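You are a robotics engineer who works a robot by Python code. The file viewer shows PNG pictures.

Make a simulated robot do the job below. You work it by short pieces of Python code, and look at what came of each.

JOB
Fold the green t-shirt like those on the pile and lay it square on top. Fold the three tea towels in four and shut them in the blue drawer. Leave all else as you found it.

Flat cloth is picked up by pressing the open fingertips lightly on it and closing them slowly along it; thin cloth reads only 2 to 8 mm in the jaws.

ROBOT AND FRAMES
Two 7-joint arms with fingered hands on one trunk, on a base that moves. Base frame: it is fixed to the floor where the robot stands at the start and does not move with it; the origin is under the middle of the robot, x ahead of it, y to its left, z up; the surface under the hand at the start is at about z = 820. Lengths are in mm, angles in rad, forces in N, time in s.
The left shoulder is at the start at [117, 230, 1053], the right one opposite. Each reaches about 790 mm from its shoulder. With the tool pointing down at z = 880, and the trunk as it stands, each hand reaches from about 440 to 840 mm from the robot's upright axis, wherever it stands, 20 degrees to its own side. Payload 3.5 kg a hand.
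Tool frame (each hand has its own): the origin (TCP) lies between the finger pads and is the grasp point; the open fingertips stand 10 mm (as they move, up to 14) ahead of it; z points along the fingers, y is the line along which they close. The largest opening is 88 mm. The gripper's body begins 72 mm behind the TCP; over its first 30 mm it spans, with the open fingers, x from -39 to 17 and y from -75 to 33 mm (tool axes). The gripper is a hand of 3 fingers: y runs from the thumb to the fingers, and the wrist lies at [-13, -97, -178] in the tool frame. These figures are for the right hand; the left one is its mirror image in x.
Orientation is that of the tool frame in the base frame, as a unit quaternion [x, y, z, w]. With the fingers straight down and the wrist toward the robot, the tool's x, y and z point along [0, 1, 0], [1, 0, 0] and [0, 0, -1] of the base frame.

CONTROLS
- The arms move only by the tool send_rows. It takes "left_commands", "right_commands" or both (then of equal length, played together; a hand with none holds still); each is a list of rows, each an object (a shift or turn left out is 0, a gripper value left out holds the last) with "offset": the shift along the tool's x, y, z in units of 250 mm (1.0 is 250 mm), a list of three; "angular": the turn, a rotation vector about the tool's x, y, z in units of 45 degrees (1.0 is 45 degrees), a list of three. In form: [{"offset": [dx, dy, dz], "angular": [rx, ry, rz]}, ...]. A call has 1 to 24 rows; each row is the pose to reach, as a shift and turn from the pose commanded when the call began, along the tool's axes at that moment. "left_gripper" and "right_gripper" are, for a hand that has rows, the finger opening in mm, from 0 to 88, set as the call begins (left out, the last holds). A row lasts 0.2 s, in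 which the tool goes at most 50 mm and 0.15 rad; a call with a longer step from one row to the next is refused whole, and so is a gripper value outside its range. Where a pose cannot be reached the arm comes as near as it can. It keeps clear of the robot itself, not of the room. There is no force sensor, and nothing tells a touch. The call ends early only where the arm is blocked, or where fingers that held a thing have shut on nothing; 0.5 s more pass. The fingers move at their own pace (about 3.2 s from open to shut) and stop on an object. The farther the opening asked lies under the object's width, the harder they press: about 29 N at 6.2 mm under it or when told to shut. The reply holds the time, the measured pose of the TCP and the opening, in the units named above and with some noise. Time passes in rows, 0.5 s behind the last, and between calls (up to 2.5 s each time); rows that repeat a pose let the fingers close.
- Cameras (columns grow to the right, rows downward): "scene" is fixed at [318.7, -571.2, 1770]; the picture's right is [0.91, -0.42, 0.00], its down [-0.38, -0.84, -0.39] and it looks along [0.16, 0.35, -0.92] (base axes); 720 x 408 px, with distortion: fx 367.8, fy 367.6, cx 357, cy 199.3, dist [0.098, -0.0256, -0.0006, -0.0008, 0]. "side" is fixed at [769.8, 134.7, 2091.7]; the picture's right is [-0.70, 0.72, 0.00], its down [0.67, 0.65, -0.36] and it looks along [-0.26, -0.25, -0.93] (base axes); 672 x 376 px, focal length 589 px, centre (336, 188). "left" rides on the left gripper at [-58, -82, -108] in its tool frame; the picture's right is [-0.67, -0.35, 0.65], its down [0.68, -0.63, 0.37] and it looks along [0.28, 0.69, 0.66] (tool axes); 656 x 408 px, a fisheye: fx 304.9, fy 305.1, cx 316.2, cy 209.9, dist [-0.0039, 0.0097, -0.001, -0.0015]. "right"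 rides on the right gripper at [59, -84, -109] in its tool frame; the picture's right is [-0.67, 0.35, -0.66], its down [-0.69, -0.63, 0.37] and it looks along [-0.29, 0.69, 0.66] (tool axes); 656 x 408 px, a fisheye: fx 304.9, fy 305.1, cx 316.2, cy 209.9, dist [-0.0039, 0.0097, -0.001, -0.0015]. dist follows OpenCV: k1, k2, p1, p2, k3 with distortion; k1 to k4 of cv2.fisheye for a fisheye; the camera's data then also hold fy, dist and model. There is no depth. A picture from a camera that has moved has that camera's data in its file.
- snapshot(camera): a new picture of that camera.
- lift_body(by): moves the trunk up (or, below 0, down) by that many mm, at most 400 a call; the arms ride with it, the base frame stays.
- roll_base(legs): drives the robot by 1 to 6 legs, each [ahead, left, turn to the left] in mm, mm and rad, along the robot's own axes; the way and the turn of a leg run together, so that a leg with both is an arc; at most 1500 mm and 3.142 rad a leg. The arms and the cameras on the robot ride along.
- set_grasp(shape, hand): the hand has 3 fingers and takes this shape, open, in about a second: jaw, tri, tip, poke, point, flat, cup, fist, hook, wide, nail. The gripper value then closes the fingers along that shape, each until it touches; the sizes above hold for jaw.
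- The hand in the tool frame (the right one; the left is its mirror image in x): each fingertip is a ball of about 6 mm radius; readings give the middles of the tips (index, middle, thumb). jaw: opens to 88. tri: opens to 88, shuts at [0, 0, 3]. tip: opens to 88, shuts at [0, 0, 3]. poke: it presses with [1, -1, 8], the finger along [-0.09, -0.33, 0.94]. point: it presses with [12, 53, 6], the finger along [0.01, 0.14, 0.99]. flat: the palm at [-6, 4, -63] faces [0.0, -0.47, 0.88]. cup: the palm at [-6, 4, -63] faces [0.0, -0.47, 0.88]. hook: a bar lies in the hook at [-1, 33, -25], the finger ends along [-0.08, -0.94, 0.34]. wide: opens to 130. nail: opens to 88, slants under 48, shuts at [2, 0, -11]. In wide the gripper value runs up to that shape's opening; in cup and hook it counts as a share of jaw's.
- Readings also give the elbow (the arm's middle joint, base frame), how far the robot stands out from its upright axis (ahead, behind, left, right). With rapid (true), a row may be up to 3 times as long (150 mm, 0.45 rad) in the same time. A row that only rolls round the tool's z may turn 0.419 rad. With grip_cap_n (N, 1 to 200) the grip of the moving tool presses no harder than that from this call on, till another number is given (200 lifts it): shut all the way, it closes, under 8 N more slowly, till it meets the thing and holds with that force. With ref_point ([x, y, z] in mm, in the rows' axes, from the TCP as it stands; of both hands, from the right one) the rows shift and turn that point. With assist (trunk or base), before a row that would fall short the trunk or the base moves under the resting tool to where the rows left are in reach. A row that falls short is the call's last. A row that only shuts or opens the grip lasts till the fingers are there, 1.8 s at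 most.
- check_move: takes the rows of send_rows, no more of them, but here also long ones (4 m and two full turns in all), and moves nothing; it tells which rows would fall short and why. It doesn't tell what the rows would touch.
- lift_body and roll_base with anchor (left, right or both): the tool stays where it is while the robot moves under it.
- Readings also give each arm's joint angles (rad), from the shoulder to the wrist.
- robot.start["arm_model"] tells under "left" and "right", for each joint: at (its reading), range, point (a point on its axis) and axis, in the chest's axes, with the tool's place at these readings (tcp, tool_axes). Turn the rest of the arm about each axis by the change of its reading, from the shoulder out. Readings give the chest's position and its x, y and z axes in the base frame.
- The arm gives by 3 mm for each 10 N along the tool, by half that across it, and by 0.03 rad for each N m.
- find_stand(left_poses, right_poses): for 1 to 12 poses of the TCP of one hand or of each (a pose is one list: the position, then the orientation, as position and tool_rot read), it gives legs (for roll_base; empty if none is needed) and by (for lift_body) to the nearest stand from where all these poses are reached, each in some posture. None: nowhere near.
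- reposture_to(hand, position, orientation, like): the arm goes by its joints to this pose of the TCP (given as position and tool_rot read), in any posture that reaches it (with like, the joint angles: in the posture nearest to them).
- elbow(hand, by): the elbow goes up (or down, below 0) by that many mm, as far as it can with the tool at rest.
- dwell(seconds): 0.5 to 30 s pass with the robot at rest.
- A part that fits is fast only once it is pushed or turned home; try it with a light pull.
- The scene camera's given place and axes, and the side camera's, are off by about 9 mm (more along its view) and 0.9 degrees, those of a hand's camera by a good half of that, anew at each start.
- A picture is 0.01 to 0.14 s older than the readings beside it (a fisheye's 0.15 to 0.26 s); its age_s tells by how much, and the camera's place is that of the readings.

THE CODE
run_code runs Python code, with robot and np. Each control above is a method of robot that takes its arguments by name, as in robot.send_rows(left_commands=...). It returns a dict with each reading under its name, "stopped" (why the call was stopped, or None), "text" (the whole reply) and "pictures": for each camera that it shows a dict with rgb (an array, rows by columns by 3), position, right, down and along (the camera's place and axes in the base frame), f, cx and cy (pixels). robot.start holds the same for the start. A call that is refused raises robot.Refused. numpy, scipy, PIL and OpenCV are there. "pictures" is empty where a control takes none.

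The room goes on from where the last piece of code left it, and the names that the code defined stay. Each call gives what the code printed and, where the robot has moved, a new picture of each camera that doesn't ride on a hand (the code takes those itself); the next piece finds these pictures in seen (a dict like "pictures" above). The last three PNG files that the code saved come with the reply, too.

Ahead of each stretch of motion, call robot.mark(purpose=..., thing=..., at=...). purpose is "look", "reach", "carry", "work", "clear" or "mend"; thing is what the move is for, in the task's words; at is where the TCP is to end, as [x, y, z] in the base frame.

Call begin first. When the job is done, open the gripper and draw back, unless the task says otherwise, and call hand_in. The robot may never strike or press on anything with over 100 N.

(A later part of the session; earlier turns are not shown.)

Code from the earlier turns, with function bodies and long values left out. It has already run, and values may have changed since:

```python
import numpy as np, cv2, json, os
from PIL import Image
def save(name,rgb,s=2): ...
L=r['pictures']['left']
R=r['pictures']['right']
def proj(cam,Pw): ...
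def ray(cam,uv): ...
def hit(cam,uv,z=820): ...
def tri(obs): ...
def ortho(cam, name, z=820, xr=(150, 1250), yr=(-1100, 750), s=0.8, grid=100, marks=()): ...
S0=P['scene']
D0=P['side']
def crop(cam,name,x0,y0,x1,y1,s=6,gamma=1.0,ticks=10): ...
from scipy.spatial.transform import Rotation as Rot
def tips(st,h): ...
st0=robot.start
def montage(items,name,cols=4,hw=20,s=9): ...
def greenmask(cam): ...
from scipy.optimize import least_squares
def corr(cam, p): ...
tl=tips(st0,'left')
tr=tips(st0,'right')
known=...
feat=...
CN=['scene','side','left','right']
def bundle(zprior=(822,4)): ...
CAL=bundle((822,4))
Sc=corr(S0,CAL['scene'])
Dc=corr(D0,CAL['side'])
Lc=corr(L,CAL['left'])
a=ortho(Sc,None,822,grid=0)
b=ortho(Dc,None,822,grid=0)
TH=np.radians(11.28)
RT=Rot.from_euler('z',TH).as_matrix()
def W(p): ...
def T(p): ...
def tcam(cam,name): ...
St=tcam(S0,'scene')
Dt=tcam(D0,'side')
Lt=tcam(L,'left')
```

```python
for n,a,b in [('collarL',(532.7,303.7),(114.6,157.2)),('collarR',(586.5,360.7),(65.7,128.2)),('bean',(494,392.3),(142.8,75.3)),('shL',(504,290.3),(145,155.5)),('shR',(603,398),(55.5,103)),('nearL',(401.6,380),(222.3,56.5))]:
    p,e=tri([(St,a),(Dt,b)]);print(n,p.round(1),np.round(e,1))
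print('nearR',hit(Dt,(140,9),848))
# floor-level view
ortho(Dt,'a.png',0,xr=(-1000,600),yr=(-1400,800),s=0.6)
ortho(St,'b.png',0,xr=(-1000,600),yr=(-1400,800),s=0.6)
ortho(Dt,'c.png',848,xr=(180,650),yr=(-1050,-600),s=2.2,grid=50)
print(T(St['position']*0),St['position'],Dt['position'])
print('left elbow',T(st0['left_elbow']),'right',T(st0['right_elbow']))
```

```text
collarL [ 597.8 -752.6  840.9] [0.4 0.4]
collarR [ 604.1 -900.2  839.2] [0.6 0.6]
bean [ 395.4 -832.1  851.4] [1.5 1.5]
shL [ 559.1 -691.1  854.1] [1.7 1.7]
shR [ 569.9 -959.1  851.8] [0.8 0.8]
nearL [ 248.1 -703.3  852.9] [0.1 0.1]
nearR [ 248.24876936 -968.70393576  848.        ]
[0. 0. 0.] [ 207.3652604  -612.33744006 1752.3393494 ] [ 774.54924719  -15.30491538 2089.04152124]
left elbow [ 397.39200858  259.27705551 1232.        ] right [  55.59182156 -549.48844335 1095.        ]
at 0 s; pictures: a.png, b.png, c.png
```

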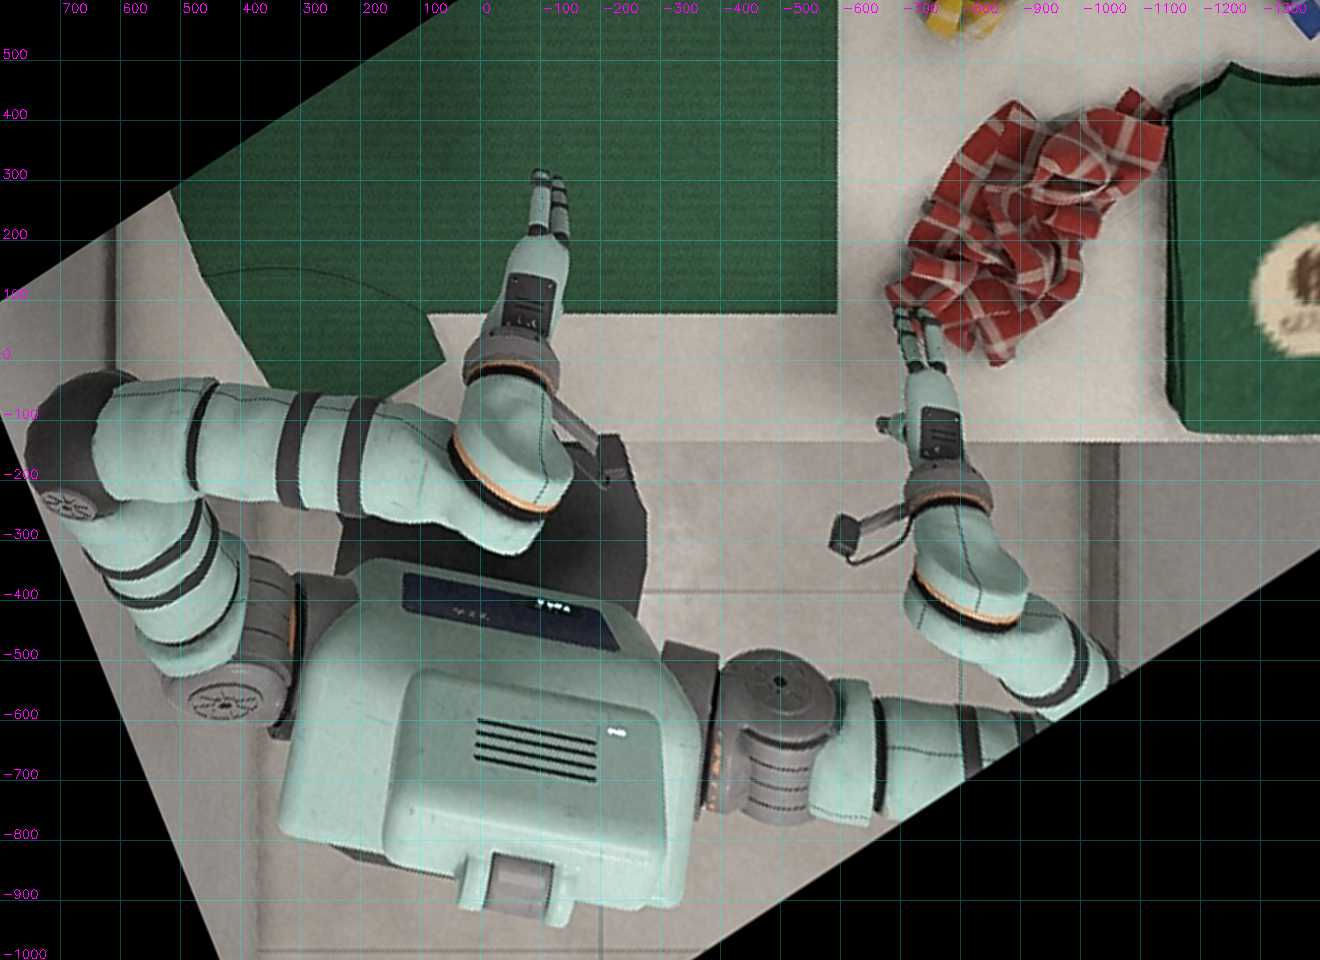

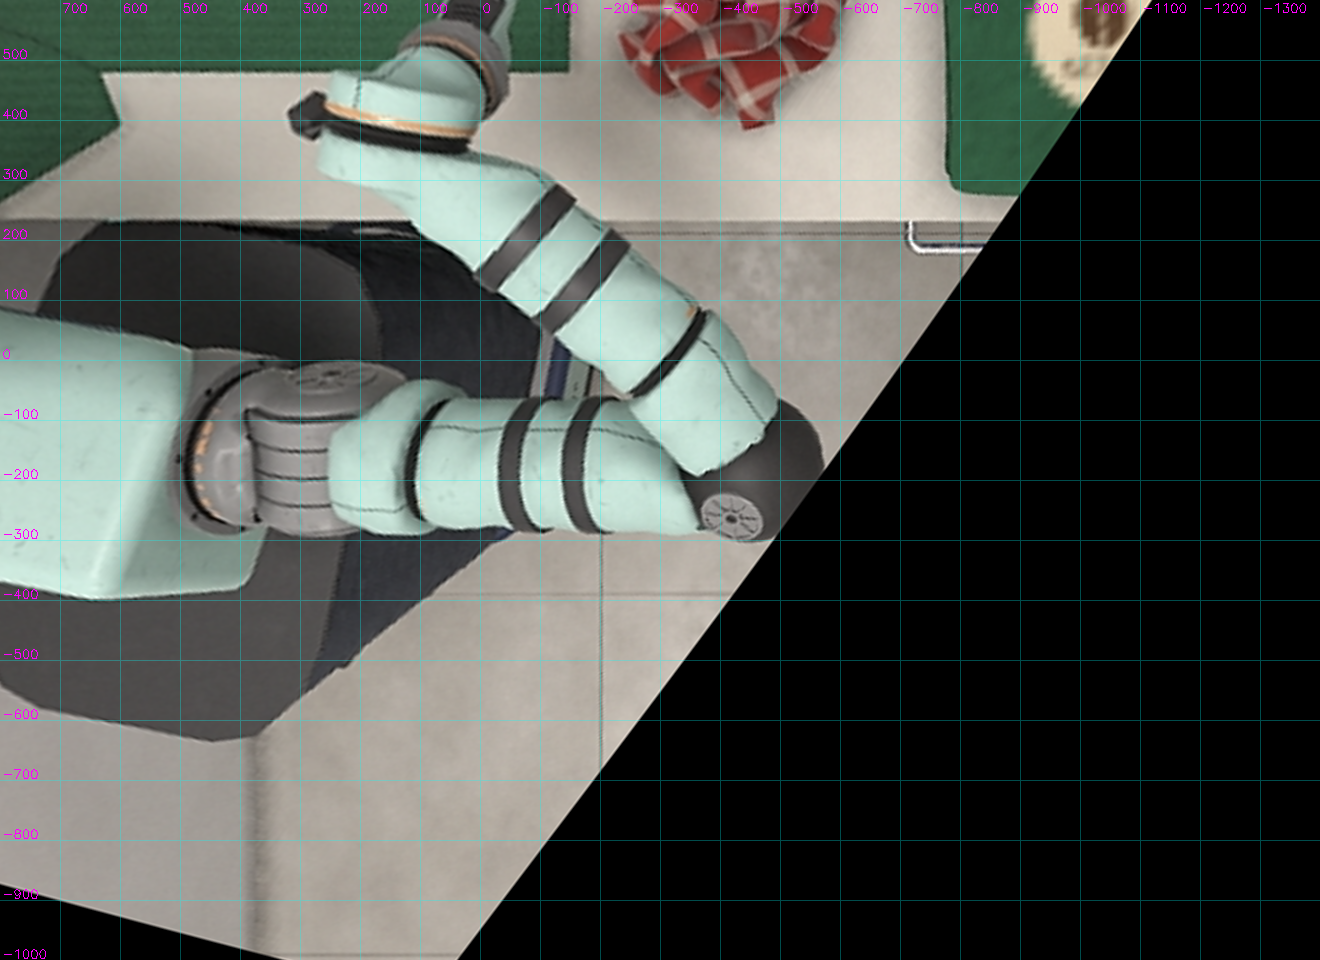

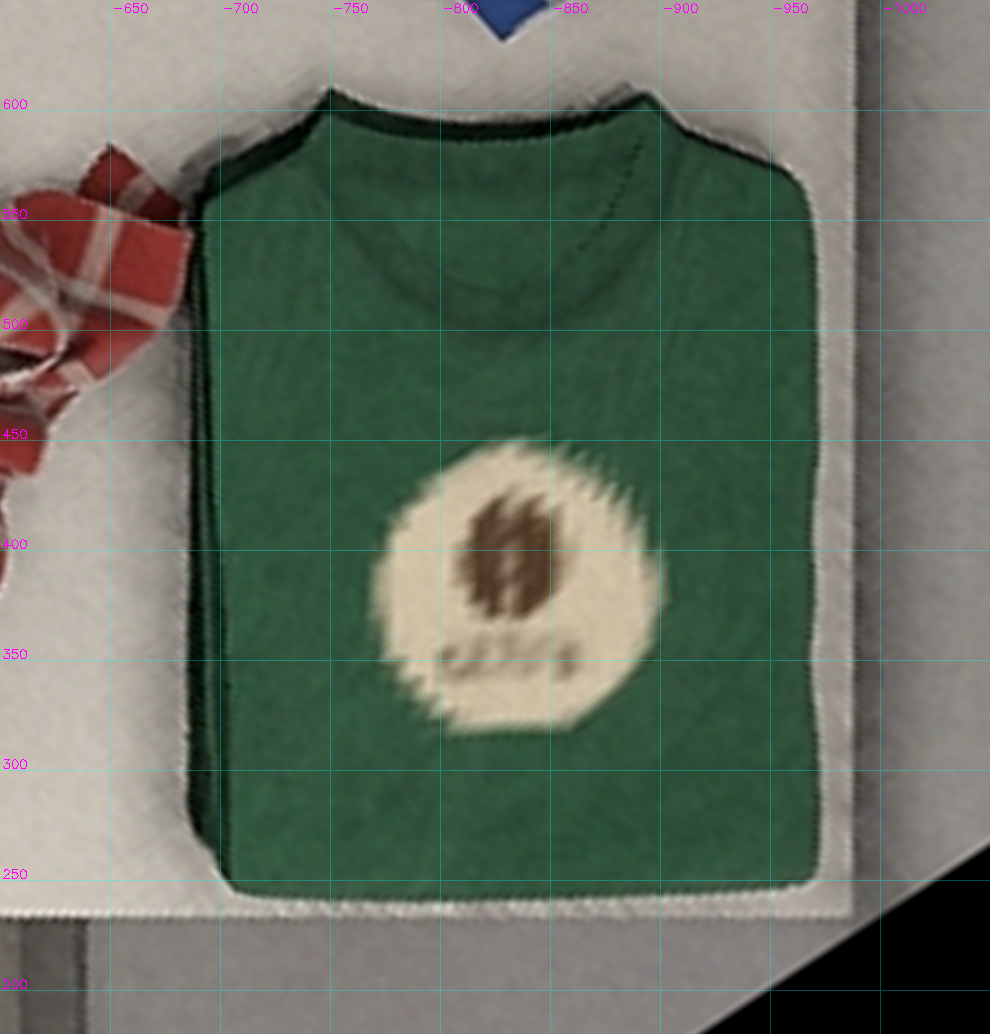

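```python
AM=robot.start['arm_model']
ST=dict(robot.start)
def upd(r):
    global ST
    for k,v in r.items():
        if k not in('pictures',): ST[k]=v
    return r
def chest(st=None):
    st=st or ST
    return np.array(st['chest position']),np.array(st['chest axes']).T
def fk_c(h,q):
    m=AM[h];Rm=np.eye(3);t=np.zeros(3);pts=[];axs=[]
    for i in range(7):
        p=np.array(m['point'][i]);a=np.array(m['axis'][i]);a=a/np.linalg.norm(a)
        pts.append(Rm@p+t);axs.append(Rm@a)
        Ri=Rot.from_rotvec(a*(q[i]-m['at'][i])).as_matrix()
        t=t+Rm@(p-Ri@p);Rm=Rm@Ri
    return Rm@np.array(m['tcp'])+t,Rm@np.array(m['tool_axes']).T,np.array(pts),np.array(axs)
cp,cR=chest()
for h in('left','right'):
    p,Rm,pts,ax=fk_c(h,ST[h+'_joint angles']);print(h,(cR@p+cp).round(1),(pts@cR.T+cp).round(0),(ax@cR.T).round(2))
def pose(h,st=None):
    st=st or ST
    return T(st[h+'_position']),RT.T@Rot.from_quat(st[h+'_tool_rot']).as_matrix()
def ori(yaw=0,pitch=0,roll=0):
    # table frame; yaw: direction of tool y (deg, 0=+u); pitch>0: fingers tilt toward tool +y ; roll about tool y
    R0=np.array([[0,1,0],[1,0,0],[0,0,-1.]]).T
    return Rot.from_euler('z',yaw,degrees=True).as_matrix()@R0@Rot.from_euler('x',-pitch,degrees=True).as_matrix()@Rot.from_euler('y',roll,degrees=True).as_matrix()
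def row(p0,R0,p,Rm):
    return {'offset':[float(x) for x in R0.T@(np.asarray(p)-p0)/250],'angular':[float(x) for x in Rot.from_matrix(R0.T@Rm).as_rotvec()/(np.pi/4)]}
def P7(p,Rm): return [float(x) for x in W(p)]+[float(x) for x in Rot.from_matrix(RT@Rm).as_quat()]
p0,R0=pose('left')
print(ori(0,30)[:,2])
r=robot.check_move(left_commands=[row(p0,R0,[250,150,830],ori(0))]);print(r)
r=robot.check_move(left_commands=[row(p0,R0,[900,150,830],ori(0))]);print(r)
r=robot.find_stand(left_poses=[P7([250,150,830],ori(0)),P7([680,150,830],ori(0))],right_poses=[P7([365,-350,830],ori(0)),P7([560,-350,830],ori(0))]);print(r)
```

```text
left [ 501.8   48.9 1127.6] [[  95.  173. 1025.]
 [ 117.  230. 1053.]
 [ 181.  268. 1104.]
 [ 339.  332. 1232.]
 [ 375.  250. 1267.]
 [ 404.   61. 1305.]
 [ 438.   62. 1261.]] [[-0.08 -0.96 -0.28]
 [-0.54 -0.2   0.82]
 [-0.71 -0.42 -0.56]
 [ 0.64 -0.05 -0.77]
 [-0.15  0.97 -0.19]
 [-0.93  0.35 -0.08]
 [-0.6  -0.    0.8 ]]
right [ 421.4 -291.4  995.3] [[  95. -173. 1025.]
 [ 105. -240. 1025.]
 [ 115. -328. 1041.]
 [ 162. -528. 1095.]
 [ 228. -467. 1130.]
 [ 324. -304. 1173.]
 [ 357. -304. 1129.]] [[ 0.08 -0.96  0.28]
 [-0.97 -0.15 -0.22]
 [ 0.11 -0.98  0.18]
 [-0.54  0.1   0.84]
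 [ 0.5   0.84  0.22]
 [ 0.99 -0.03  0.12]
 [ 0.6   0.   -0.8 ]]
[ 0.5        0.        -0.8660254]
{'stopped': None, 'text': 'left hand would fall short: row 1 (row 1: joint 4 at its end (1 is at the shoulder); short by 252.0 mm and 0.105 rad; the last pose is in reach with the trunk moved by 200.0 mm; with assist the robot looks for a place from which the rows are in reach)\nleft fingertips at the last pose, as now bent (base frame): [[264.0, 201.0, 829.0], [262.0, 215.0, 828.0], [165.0, 186.0, 830.0]]', 'left hand would fall short': 'row 1 (row 1: joint 4 at its end (1 is at the shoulder); short by 252.0 mm and 0.105 rad; the last pose is in reach with the trunk moved by 200.0 mm; with assist the robot looks for a place from which the rows are in reach)', 'left fingertips at the last pose, as now bent (base frame)': [[264.0, 201.0, 829.0], [262.0, 215.0, 828.0], [165.0, 186.0, 830.0]], 'pictures': {}}
{'stopped': None, 'text': 'left hand would fall short: row 1 (row 1: the arm is stretched; short by 71.0 mm and 0.017 rad; no clear posture reaches the last pose from here; it does with the base 100.0 mm ahead and 0.0 to the left; with assist the robot looks for a place from which the rows are in reach)\nleft fingertips at the last pose, as now bent (base frame): [[901.0, 328.0, 829.0], [899.0, 342.0, 828.0], [803.0, 314.0, 830.0]]', 'left hand would fall short': 'row 1 (row 1: the arm is stretched; short by 71.0 mm and 0.017 rad; no clear posture reaches the last pose from here; it does with the base 100.0 mm ahead and 0.0 to the left; with assist the robot looks for a place from which the rows are in reach)', 'left fingertips at the last pose, as now bent (base frame)': [[901.0, 328.0, 829.0], [899.0, 342.0, 828.0], [803.0, 314.0, 830.0]], 'pictures': {}}
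{'stopped': None, 'text': 'legs: [[75.0, -300.0, 0.0]]\nby: 0.0', 'legs': [[75.0, -300.0, 0.0]], 'by': 0.0, 'pictures': {}}
at 0 s; pictures: scene, side
```

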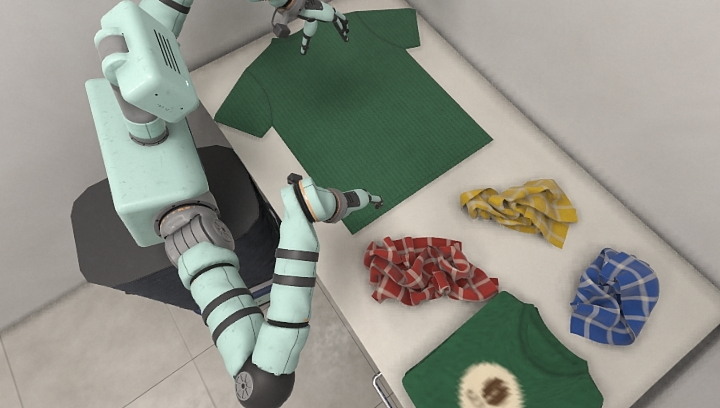

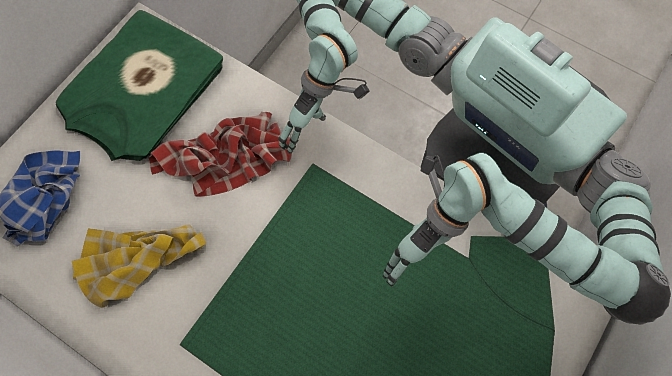

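```python
crop(S0,'a.png',60,120,300,330,6,0.55)
crop(D0,'b.png',400,90,600,230,6,0.55)
```

```text
at 0 s; pictures: a.png, b.png
```

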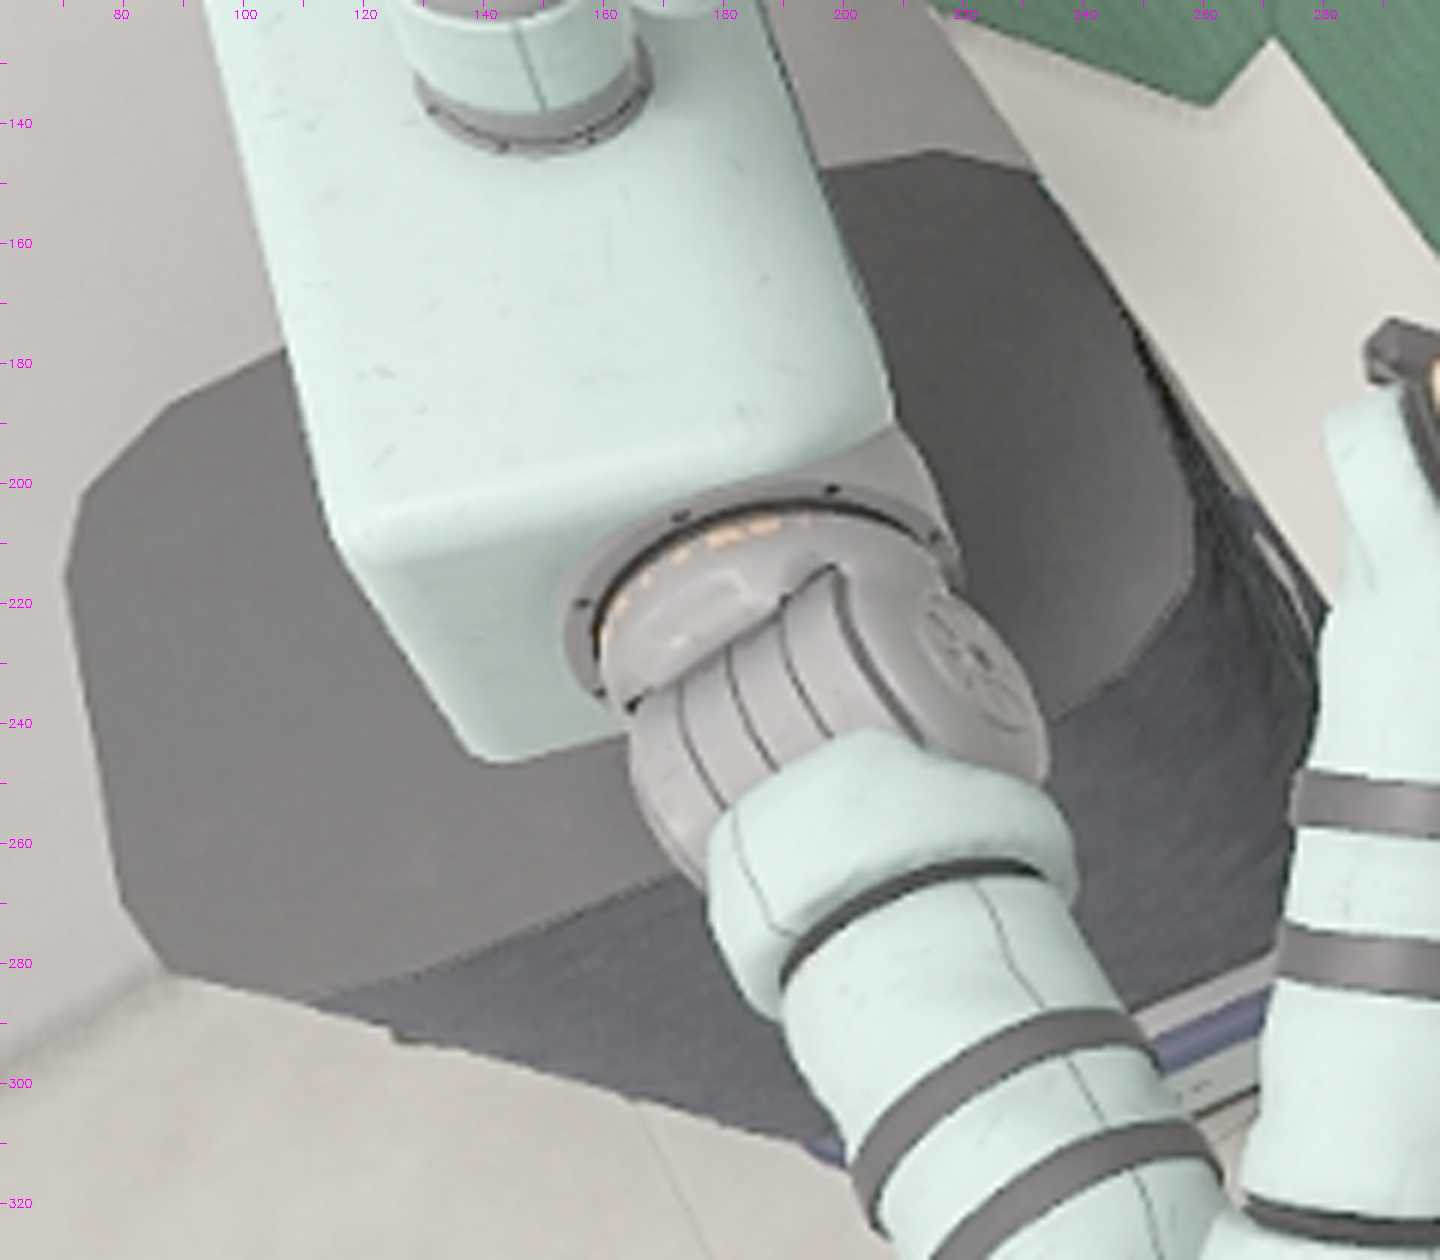

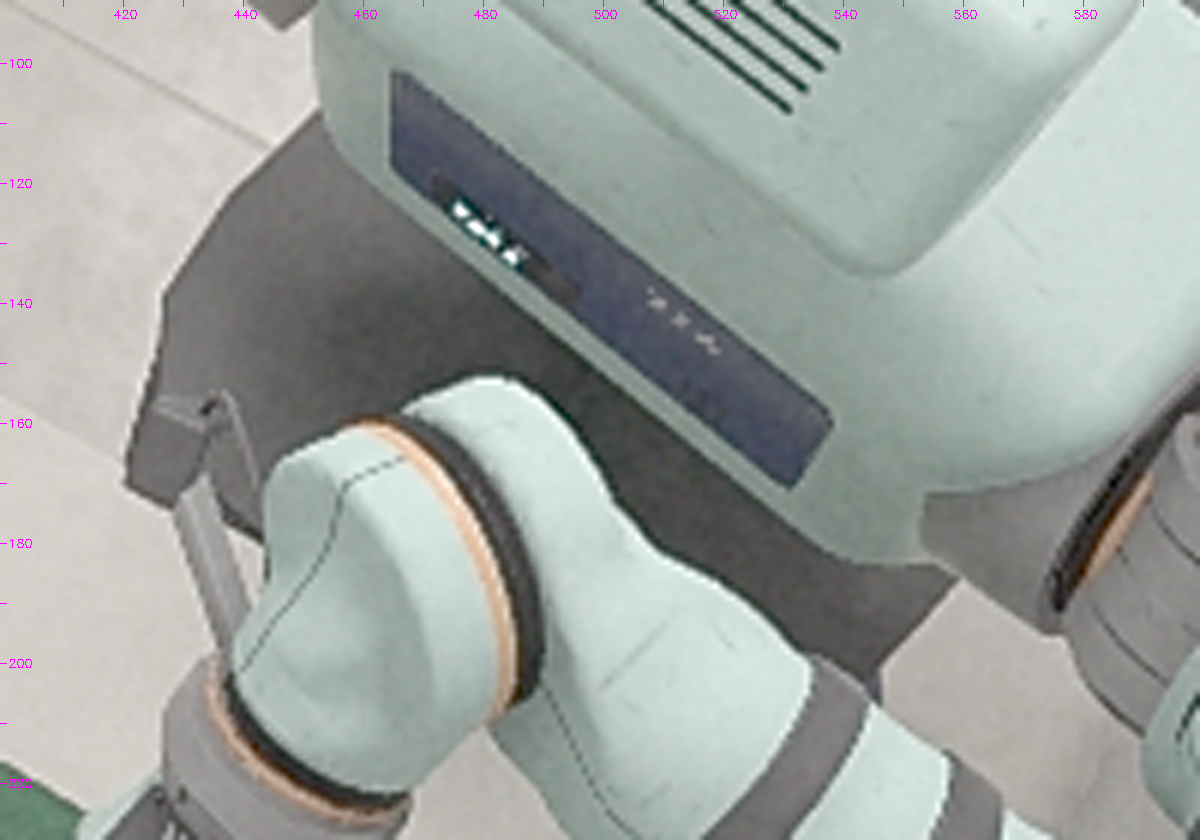

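```python
for z in (600,700,750,800,850):
    print(z,[hit(Sc,uv,z)[:2].round(0).tolist() for uv in [(70,215),(79.5,270),(73,202),(87,281),(88,187),(108,287),(258,214),(247,231),(232,149),(215,144)]],[hit(Dc,uv,z)[:2].round(0).tolist() for uv in[(427,138),(438,122),(546,201)]])
for a in [(258,214),(247,231)]:
    for b in [(427,138),(438,122)]:
        print(a,b,tri([(Sc,a),(Dc,b)]))
```

```text
600 [[-358.0, 210.0], [-358.0, 14.0], [-343.0, 252.0], [-343.0, -29.0], [-293.0, 289.0], [-291.0, -73.0], [183.0, -32.0], [132.0, -74.0], [177.0, 241.0], [129.0, 285.0]] [[78.0, -191.0], [19.0, -202.0], [-6.0, 160.0]]
700 [[-299.0, 143.0], [-299.0, -35.0], [-285.0, 182.0], [-285.0, -75.0], [-239.0, 215.0], [-238.0, -115.0], [195.0, -78.0], [149.0, -116.0], [190.0, 172.0], [146.0, 211.0]] [[124.0, -169.0], [68.0, -180.0], [46.0, 158.0]]
750 [[-269.0, 109.0], [-269.0, -60.0], [-257.0, 147.0], [-256.0, -98.0], [-212.0, 178.0], [-211.0, -136.0], [201.0, -101.0], [157.0, -137.0], [196.0, 137.0], [154.0, 175.0]] [[147.0, -158.0], [93.0, -168.0], [72.0, 158.0]]
800 [[-240.0, 76.0], [-239.0, -85.0], [-228.0, 111.0], [-227.0, -121.0], [-186.0, 141.0], [-185.0, -157.0], [207.0, -124.0], [166.0, -158.0], [203.0, 102.0], [163.0, 138.0]] [[170.0, -147.0], [118.0, -157.0], [97.0, 157.0]]
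850 [[-210.0, 43.0], [-210.0, -110.0], [-199.0, 76.0], [-198.0, -144.0], [-159.0, 104.0], [-158.0, -178.0], [213.0, -147.0], [174.0, -179.0], [209.0, 67.0], [171.0, 101.0]] [[193.0, -136.0], [143.0, -145.0], [123.0, 156.0]]
(258, 214) (427, 138) (array([ 203.54712057, -140.27877372,  849.63630461]), [11.011972217080606, 11.011972217080643])
(258, 214) (438, 122) (array([ 192.78123593, -147.5951166 ,  890.65781139]), [29.377544606384014, 29.377544606383964])
(247, 231) (427, 138) (array([ 162.42901445, -151.03691983,  783.23755783]), [0.33113839673544876, 0.3311383967353962])
(247, 231) (438, 122) (array([ 151.89362804, -158.02681304,  826.53681969]), [20.115655516881272, 20.11565551688134])
at 0 s; pictures: none, as the robot has not moved
```

```python
def chk(h,p,Rm):
    p0,R0=pose(h)
    r=robot.check_move(**{h+'_commands':[row(p0,R0,p,Rm)]})
    return r['text'].split('\n')[0]
for x in (790,810,830,850,880,920):
    print(x,chk('right',T([x,-250,830]),RT.T@ori(0)))
for z in (700,1000,1200,1400):
  for x in (800,850,900):
    print(z,x,chk('right',T([x,-250,z]),RT.T@ori(0)))
```

```text
790 every row is in reach
810 right hand would fall short: row 1 (row 1: the arm is stretched; short by 3.0 mm and 0.0 rad; the last pose is in reach with the trunk moved by -100.0 mm; with assist the robot looks for a place from which the rows are in reach)
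830 right hand would fall short: row 1 (row 1: the arm is stretched; short by 25.0 mm and 0.0 rad; the last pose is in reach with the trunk moved by -50.0 mm; with assist the robot looks for a place from which the rows are in reach)
850 right hand would fall short: row 1 (row 1: the arm is stretched; short by 46.0 mm and 0.0 rad; the last pose is in reach with the trunk moved by -100.0 mm; with assist the robot looks for a place from which the rows are in reach)
880 right hand would fall short: row 1 (row 1: the arm is stretched; short by 78.0 mm and 0.0 rad; no clear posture reaches the last pose from here; it does with the base 200.0 mm ahead and 0.0 to the left; with assist the robot looks for a place from which the rows are in reach)
920 right hand would fall short: row 1 (row 1: the arm is stretched; short by 119.0 mm and 0.0 rad; no clear posture reaches the last pose from here; it does with the base 200.0 mm ahead and 0.0 to the left; with assist the robot looks for a place from which the rows are in reach)
700 800 right hand would fall short: row 1 (row 1: the arm is stretched; short by 15.0 mm and 0.0 rad; the last pose is in reach with the trunk moved by -100.0 mm; with assist the robot looks for a place from which the rows are in reach)
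700 850 right hand would fall short: row 1 (row 1: the arm is stretched; short by 68.0 mm and 0.0 rad; the last pose is in reach with the trunk moved by -100.0 mm; with assist the robot looks for a place from which the rows are in reach)
700 900 right hand would fall short: row 1 (row 1: the arm is stretched; short by 118.0 mm and 0.0 rad; no clear posture reaches the last pose from here; it does with the base 200.0 mm ahead and 0.0 to the left; with assist the robot looks for a place from which the rows are in reach)
1000 800 right hand would fall short: row 1 (row 1: the arm is stretched; short by 8.0 mm and 0.0 rad; the last pose is in reach with the trunk moved by -50.0 mm; with assist the robot looks for a place from which the rows are in reach)
1000 850 right hand would fall short: row 1 (row 1: the arm is stretched; short by 58.0 mm and 0.0 rad; no clear posture reaches the last pose from here; it does with the base 200.0 mm ahead and 0.0 to the left; with assist the robot looks for a place from which the rows are in reach)
1000 900 right hand would fall short: row 1 (row 1: the arm is stretched; short by 109.0 mm and 0.0 rad; no clear posture reaches the last pose from here; it does with the base 200.0 mm ahead and 0.0 to the left; with assist the robot looks for a place from which the rows are in reach)
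1200 800 right hand would fall short: row 1 (row 1: the arm is stretched; short by 81.0 mm and 0.0 rad; no clear posture reaches the last pose from here; it does with the base 200.0 mm ahead and 0.0 to the left; with assist the robot looks for a place from which the rows are in reach)
1200 850 right hand would fall short: row 1 (row 1: the arm is stretched; short by 126.0 mm and 0.0 rad; no clear posture reaches the last pose from here; it does with the base 200.0 mm ahead and 0.0 to the left; with assist the robot looks for a place from which the rows are in reach)
1200 900 right hand would fall short: row 1 (row 1: the arm is stretched; short by 171.0 mm and 0.0 rad; no clear posture reaches the last pose from here; it does with the base 300.0 mm ahead and 0.0 to the left; with assist the robot looks for a place from which the rows are in reach)
1400 800 right hand would fall short: row 1 (row 1: the arm is stretched; short by 200.0 mm and 0.0 rad; no clear posture reaches the last pose from here; it does with the base 200.0 mm ahead and 0.0 to the left and the trunk moved by 300.0; with assist the robot looks for a place from which the rows are in reach)
1400 850 right hand would fall short: row 1 (row 1: the arm is stretched; short by 238.0 mm and 0.0 rad; no clear posture reaches the last pose from here; it does with the base 300.0 mm ahead and 0.0 to the left and the trunk moved by 150.0; with assist the robot looks for a place from which the rows are in reach)
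1400 900 right hand would fall short: row 1 (row 1: the arm is stretched; short by 277.0 mm and 0.0 rad; no clear posture reaches the last pose from here; it does with the base 300.0 mm ahead and 0.0 to the left and the trunk moved by 300.0; with assist the robot looks for a place from which the rows are in reach)
at 0 s; pictures: scene, side
```

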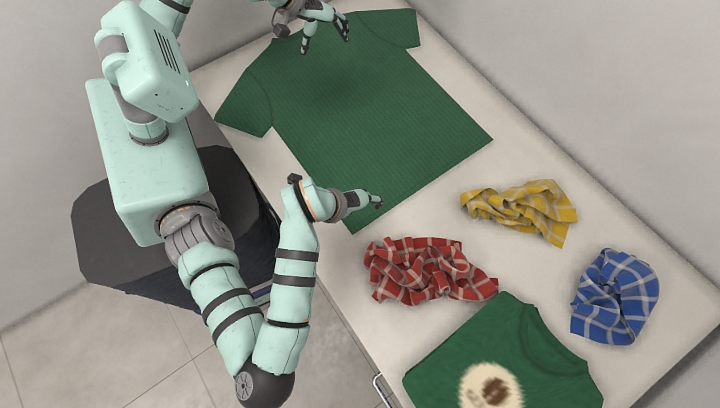

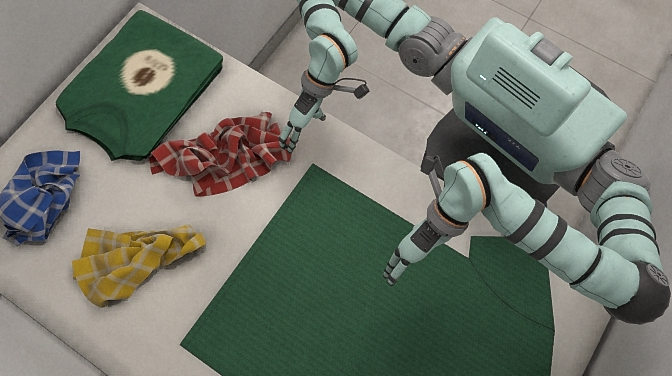

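```python
def base(st=None):
    st=st or ST
    x,y,a=st['robot x, y, heading'];p=T([x,y,0]);return np.array([p[0],p[1],np.degrees(a-TH)])
def Rz(d): return Rot.from_euler('z',d,degrees=True).as_matrix()
def remap(p,Rm,B):
    B0=base();Rr=Rz(B0[2]-B[2])
    return Rr@(np.asarray(p,float)-[B[0],B[1],0])+[B0[0],B0[1],0],Rr@Rm
def check(B=None,dz=0,**hands):
    kw={}
    for h,ps in hands.items():
        p0,R0=pose(h);rows=[]
        for p,Rm in ps:
            if B is not None: p,Rm=remap(p,Rm,B)
            rows.append(row(p0,R0,np.asarray(p,float)-[0,0,dz],Rm))
        kw[h+'_commands']=rows
    try: r=robot.check_move(**kw)
    except robot.Refused as e: return 'REFUSED '+str(e)
    return ' | '.join(l.split('; with assist')[0] for l in r['text'].split('\n') if 'fingertips' not in l)
print(base())
for B in [(-250,-260,0),(-230,-260,-5),(-280,-260,0),(-250,-230,0)]:
  for yl,yr in[(0,0),(-20,20)]:
    print(B,yl,yr,check(B,left=[([255,152,900],ori(yl)),([255,152,833],ori(yl)),([80,152,880],ori(yl)),([270,152,1020],ori(yl)),([485,152,840],ori(yl))],
     right=[([372,-345,900],ori(yr)),([372,-345,833],ori(yr)),([190,-345,860],ori(yr)),([277,-345,910],ori(yr)),([367,-345,840],ori(yr))]))
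```

```text
[ -1.27382236  -1.78532254 -11.22270422]
(-250, -260, 0) 0 0 left hand would fall short: row 3, 5 (row 3: joint 4 at its end (1 is at the shoulder); short by 6.0 mm and 0.0 rad; another posture of the arm reaches the last pose
(-250, -260, 0) -20 20 every row is in reach
(-230, -260, -5) 0 0 left hand would fall short: row 3 (row 3: joint 4 at its end (1 is at the shoulder); short by 31.0 mm and 0.0 rad; another posture of the arm reaches the last pose
(-230, -260, -5) -20 20 every row is in reach
(-280, -260, 0) 0 0 every row is in reach
(-280, -260, 0) -20 20 left hand would fall short: row 5 (row 5: the arm is stretched; short by 12.0 mm and 0.0 rad; the last pose is in reach with the trunk moved by -50.0 mm
(-250, -230, 0) 0 0 left hand would fall short: row 3, 5 (row 3: joint 4 at its end (1 is at the shoulder); short by 31.0 mm and 0.0 rad; another posture of the arm reaches the last pose
(-250, -230, 0) -20 20 every row is in reach
at 0 s; pictures: scene, side
```

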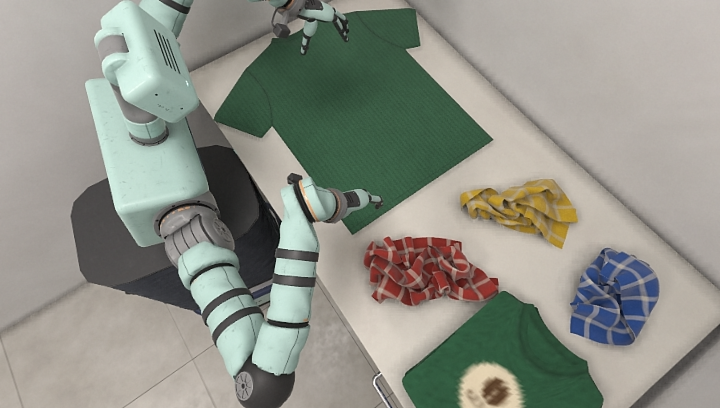

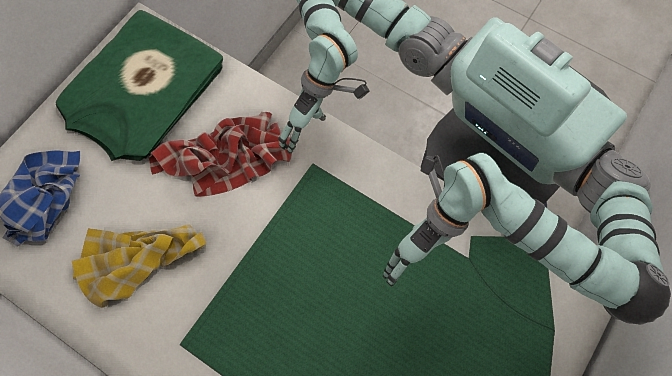

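```python
from scipy.interpolate import PchipInterpolator, CubicSpline
from scipy.spatial.transform import Slerp
CMD={h:pose(h) for h in('left','right')}
def sync(hs=('left','right')):
    for h in hs: CMD[h]=pose(h)
def status():
    s='t=%.1f base=%s stopped=%s'%(ST['time_s'],base().round(1),ST['stopped'])
    for h in('left','right'):
        p,Rm=pose(h)
        s+='\n %s p=%s err=%s rot_err=%.3f w=%.1f elbow=%s q=%s'%(h[0],p.round(1),(p-CMD[h][0]).round(1),np.linalg.norm(Rot.from_matrix(CMD[h][1].T@Rm).as_rotvec()),ST[h+'_grip_width'],T(ST[h+'_elbow']).round(0),np.round(ST[h+'_joint angles'],2))
    print(s)
def mark(purpose,thing,at): robot.mark(purpose=purpose,thing=thing,at=[float(x) for x in W(at)])
def leg_to(B,B0=None):
    B0=base() if B0 is None else np.array(B0,float)
    d=(Rz(-B0[2])@[B[0]-B0[0],B[1]-B0[1],0])[:2];a=np.radians(B[2]-B0[2])
    if abs(a)>1e-4:
        V=np.array([[np.sin(a),-(1-np.cos(a))],[1-np.cos(a),np.sin(a)]])/a;d=np.linalg.solve(V,d)
    return [float(d[0]),float(d[1]),float(a)]
def roll(*Bs,**kw):
    legs=[];B0=base()
    for B in Bs: legs.append(leg_to(B,B0));B0=B
    r=upd(robot.roll_base(legs=legs,**kw));sync();status()
    if r['stopped']: print(r['text'])
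    return r
def plan(hands,step=42,astep=0.13,ease=True,smooth=True):
    # hands: {h:[(p,R),...]} same number of waypoints
    n=len(next(iter(hands.values())));K={}
    for h,ws in hands.items():
        ps=[CMD[h][0]];Rs=[CMD[h][1]]
        for w in ws:
            ps.append(np.asarray(w[0],float));Rs.append(Rs[-1] if w[1] is None else w[1])
        K[h]=(np.array(ps),Rot.from_matrix(np.array(Rs)))
    seg=np.zeros(n)
    for ps,Rs in K.values():
        seg=np.maximum(seg,np.maximum(np.linalg.norm(np.diff(ps,axis=0),axis=1)/step,(Rs[:-1].inv()*Rs[1:]).magnitude()/astep))
    t=np.concatenate([[0],np.cumsum(np.maximum(seg,1e-3))]);tt=np.linspace(0,t[-1],400);F={}
    ds=np.zeros(399)
    for h,(ps,Rs) in K.items():
        fp=PchipInterpolator(t,ps) if smooth and n>1 else (lambda x,ps=ps:np.stack([np.interp(x,t,ps[:,i]) for i in range(3)],-1))
        fr=Slerp(t,Rs);F[h]=(fp,fr);q=fr(tt)
        ds=np.maximum(ds,np.maximum(np.linalg.norm(np.diff(fp(tt),axis=0),axis=1)/step,(q[:-1].inv()*q[1:]).magnitude()/astep))
    s=np.concatenate([[0],np.cumsum(ds+1e-9)]);Ls=s[-1]
    N=max(1,int(np.ceil(Ls)));w=np.ones(N)
    if ease and Ls>1.5:
        N=int(np.ceil(Ls+1.0));w=np.ones(N);w[0]=0.6;w[-1]=0.4
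    ti=np.clip(np.interp(np.cumsum(w)/w.sum()*Ls,s,tt),0,t[-1])
    return {h:[(F[h][0](np.array([x]))[0],F[h][1]([x]).as_matrix()[0]) for x in ti] for h in hands}
LOG=[]
def send(paths,lg=None,rg=None,quiet=False,**kw):
    N=len(next(iter(paths.values())));nc=int(np.ceil(N/24));idx=np.array_split(np.arange(N),nc)
    for ii in idx:
        a=dict(kw)
        for h,ps in paths.items():
            a[h+'_commands']=[row(*CMD[h],*ps[i]) for i in ii]
        if lg is not None and 'left' in paths: a['left_gripper']=float(lg)
        if rg is not None and 'right' in paths: a['right_gripper']=float(rg)
        r=upd(robot.send_rows(**a));LOG.append(r)
        for h,ps in paths.items(): CMD[h]=(np.array(ps[ii[-1]][0],float),ps[ii[-1]][1])
        if r['stopped'] or 'short' in r['text']:
            print('!!',r['text']);status();sync(list(paths));return r
    if not quiet: print('rows',N);status()
    return r
def move(left=None,right=None,lg=None,rg=None,step=42,astep=0.13,smooth=True,ease=True,hold=0,quiet=False,**kw):
    hands={h:w for h,w in(('left',left),('right',right)) if w is not None}
    P_=plan(hands,step,astep,ease,smooth)
    for h in P_: P_[h]+= [P_[h][-1]]*hold
    return send(P_,lg,rg,quiet,**kw)
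def snap(c): 
    r=robot.snapshot(camera=c);return tcam(r['pictures'][c],c)
mark('reach','green t-shirt',[256,-207,1125])
r=roll((-250,-255,0));print(r['text'])
```

```text
t=2.7 base=[-244.4 -253.9    0.4] stopped=None
 l p=[ 259.6 -206.7 1125.5] err=[0. 0. 0.] rot_err=0.000 w=87.8 elbow=[  93.   77. 1232.] q=[ 2.42  0.97 -1.3   1.76  2.27 -2.    1.99]
 r p=[ 179.5 -547.6  992.3] err=[0. 0. 0.] rot_err=0.000 w=87.8 elbow=[ -83. -783. 1094.] q=[ 0.53  1.76  0.33  2.38  2.1  -1.74  1.54]
time_s: 2.7
left_position: [295.0, -151.9, 1125.5]
left_tool_rot: [0.633, 0.774, 0.001, -0.001]
left_grip_width: 87.8
left_shape: jaw
left_fingertips: [[-5.9, 49.3, 2.2], [8.5, 49.8, 3.0], [0.1, -49.4, 1.1]]
left_joint angles: [2.417, 0.974, -1.295, 1.763, 2.269, -2.002, 1.99]
left_elbow: [76.0, 94.0, 1232.0]
right_position: [283.1, -501.9, 992.3]
right_tool_rot: [0.633, 0.774, 0.0, -0.002]
right_grip_width: 87.8
right_shape: jaw
right_fingertips: [[4.9, 50.0, 1.4], [-9.1, 50.9, 1.9], [0.2, -49.6, 1.0]]
right_joint angles: [0.527, 1.763, 0.332, 2.377, 2.096, -1.744, 1.541]
right_elbow: [72.0, -784.0, 1094.0]
trunk travel left (down, up): [-122.0, 332.0]
robot x, y, heading: [-190.0, -296.8, 0.203]
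stands out: [570.0, 240.0, 390.0, 600.0]
chest position: [-132.3, -288.0, 1035.4]
chest axes: [[0.9385, 0.1894, -0.2887], [-0.1973, 0.9803, 0.0017], [0.2834, 0.0553, 0.9574]]
at 3 s; pictures: scene, side
```

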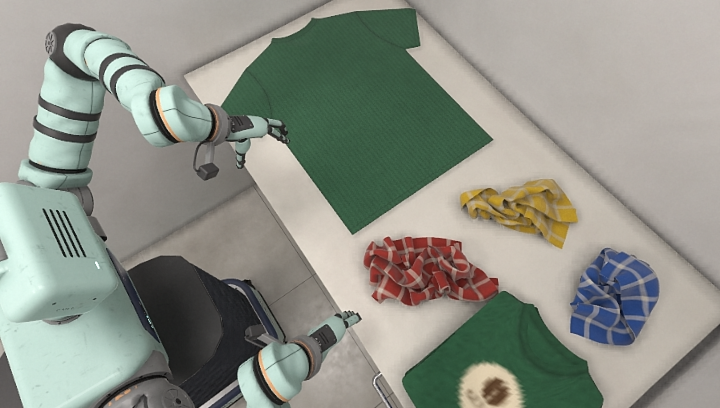

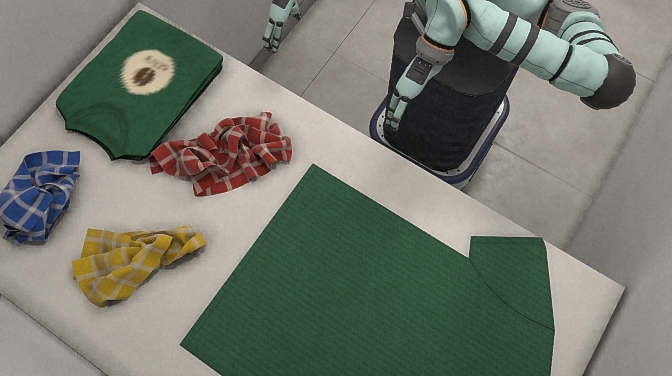

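```python
def fixed():
    return snap('scene'),snap('side')
Lt1=snap('left');Rt1=snap('right');S1,D1=fixed()
st1=dict(ST)
def draw(cam,pts,name,s=2,gamma=0.8):
    im=cv2.resize((255*(np.asarray(cam['rgb'])/255.)**gamma).astype(np.uint8),None,fx=s,fy=s,interpolation=cv2.INTER_CUBIC)
    for p in pts:
        u,v=proj(cam,p);cv2.circle(im,(int((u+.5)*s),int((v+.5)*s)),3,(255,0,255),1)
    if name: Image.fromarray(im).save(name)
    return im
kp=[[351.6,-366.8,824],[846.4,-367,824],[351.4,47.4,824],[305.5,28.7,824],[220.4,161.8,824],[847,47,824],[895.6,28,824],[980,162,824],[524,336,824]]
tp=list(T(tips(ST,'left')))+list(T(tips(ST,'right')))
draw(Lt1,kp+tp,'a.png');draw(Rt1,kp+tp,'b.png');draw(S1,kp+tp,'c.png')
```

```text
at 3 s; pictures: a.png, b.png, c.png
```

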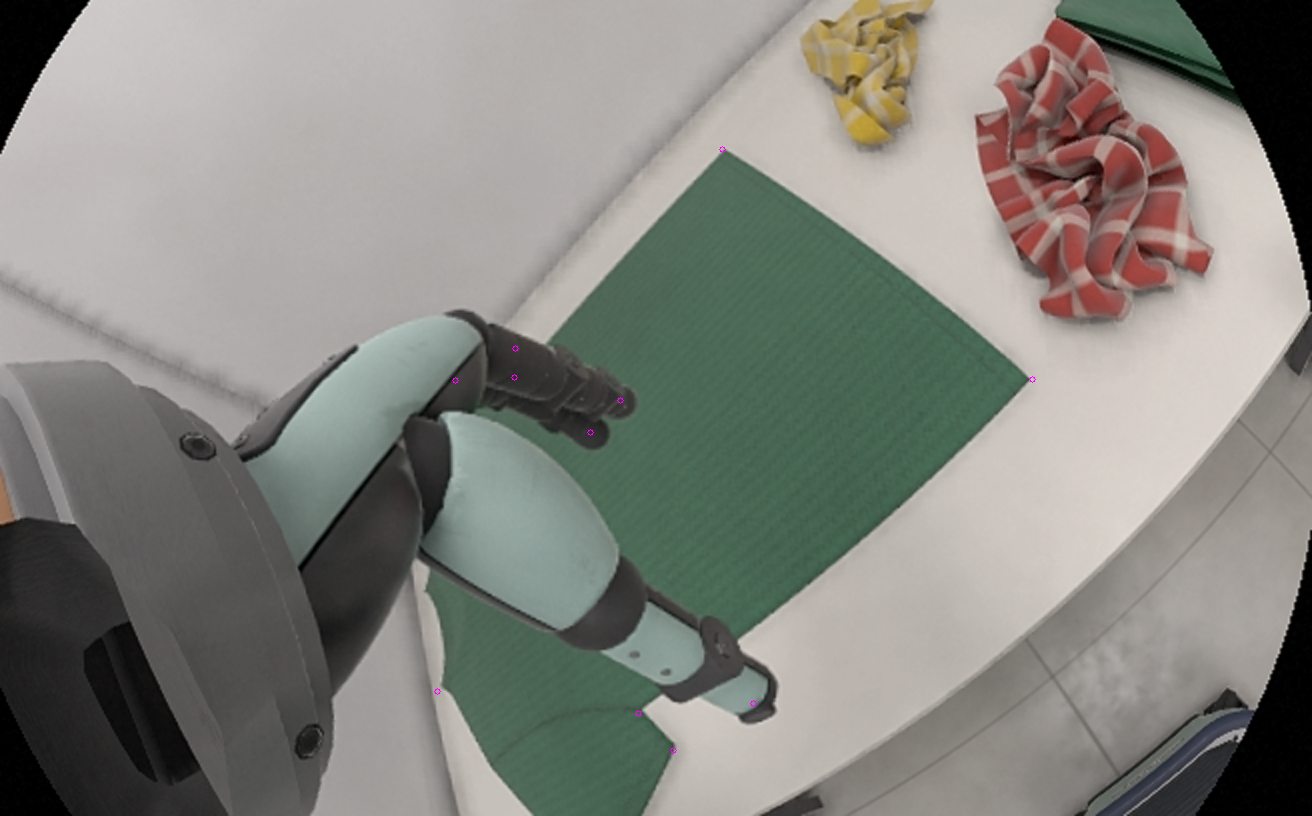

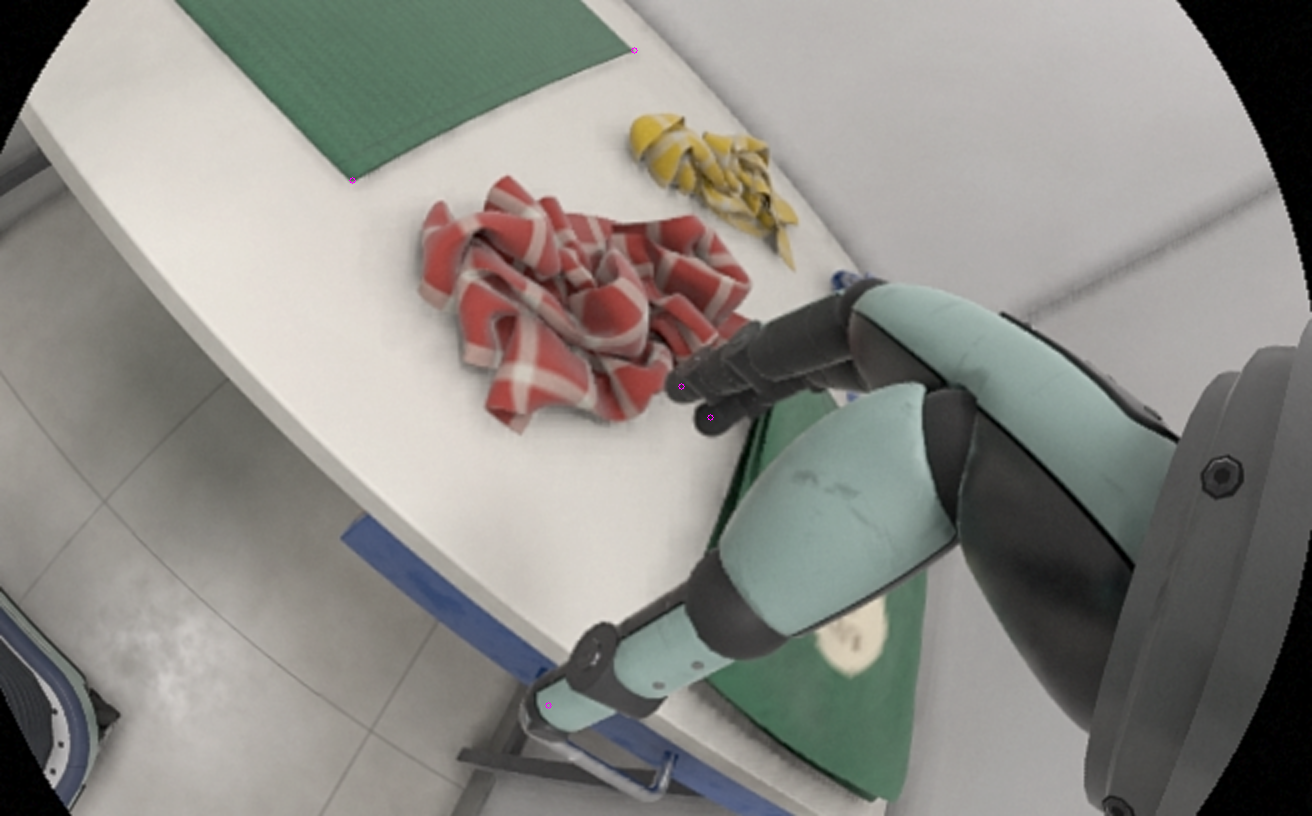

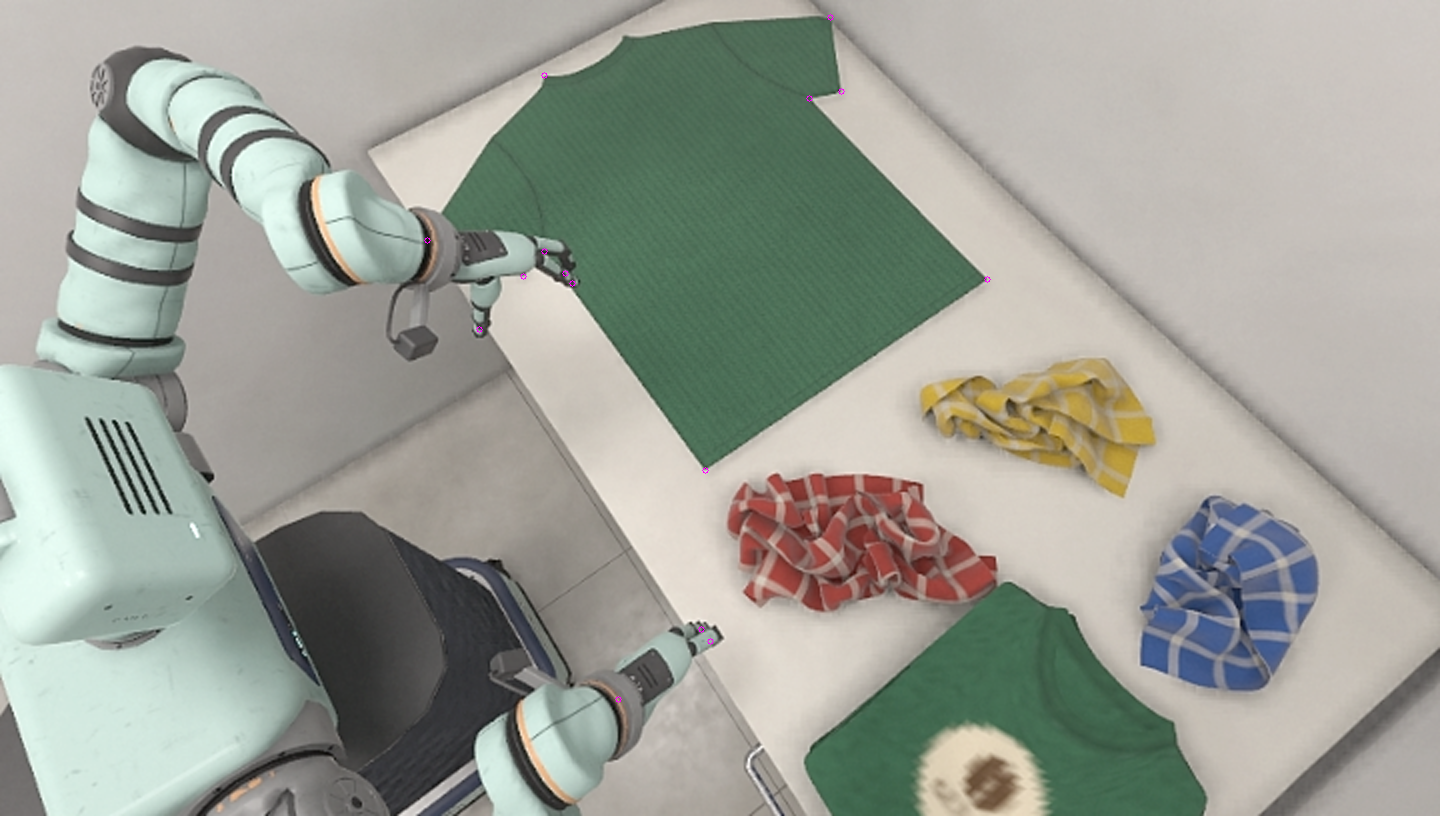

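```python
gl=np.array([268,145,0.]);gr=np.array([392,-343,0.])
mark('reach','green t-shirt',gl+[0,0,860])
r=move(left=[([270,60,975],ori(-17)),(gl+[0,0,862],ori(-20))],right=[([345,-385,950],ori(12)),(gr+[0,0,862],ori(20))],lg=56,rg=56)
print(ST['left_fingertips'],ST['right_fingertips'],ST['chest position'])
Lt2=snap('left');Rt2=snap('right');st2=dict(ST)
tp=list(T(tips(ST,'left')))+list(T(tips(ST,'right')))
draw(Lt2,kp+tp,'a.png');draw(Rt2,kp+tp,'b.png')
```

```text
rows 12
t=6.7 base=[-244.4 -253.8    0.4] stopped=None
 l p=[267.9 146.2 863. ] err=[-0.1  1.2  1. ] rot_err=0.004 w=57.4 elbow=[ -89.  268. 1121.] q=[ 1.33  1.92 -1.23  1.98  1.94 -0.73  0.25]
 r p=[ 391.  -342.7  864.2] err=[-1.   0.3  2.2] rot_err=0.005 w=58.3 elbow=[ 139. -603.  944.] q=[ 1.34  0.72 -0.68  1.65  1.38 -1.74  1.15]
[[-4.8, 34.2, 2.6], [8.8, 34.0, 2.8], [0.4, -35.0, 2.6]] [[5.4, 32.7, 4.5], [-9.1, 34.2, 3.2], [0.1, -34.0, 2.6]] [-131.8, -285.1, 1035.2]
at 7 s; pictures: scene, side, a.png, b.png
```

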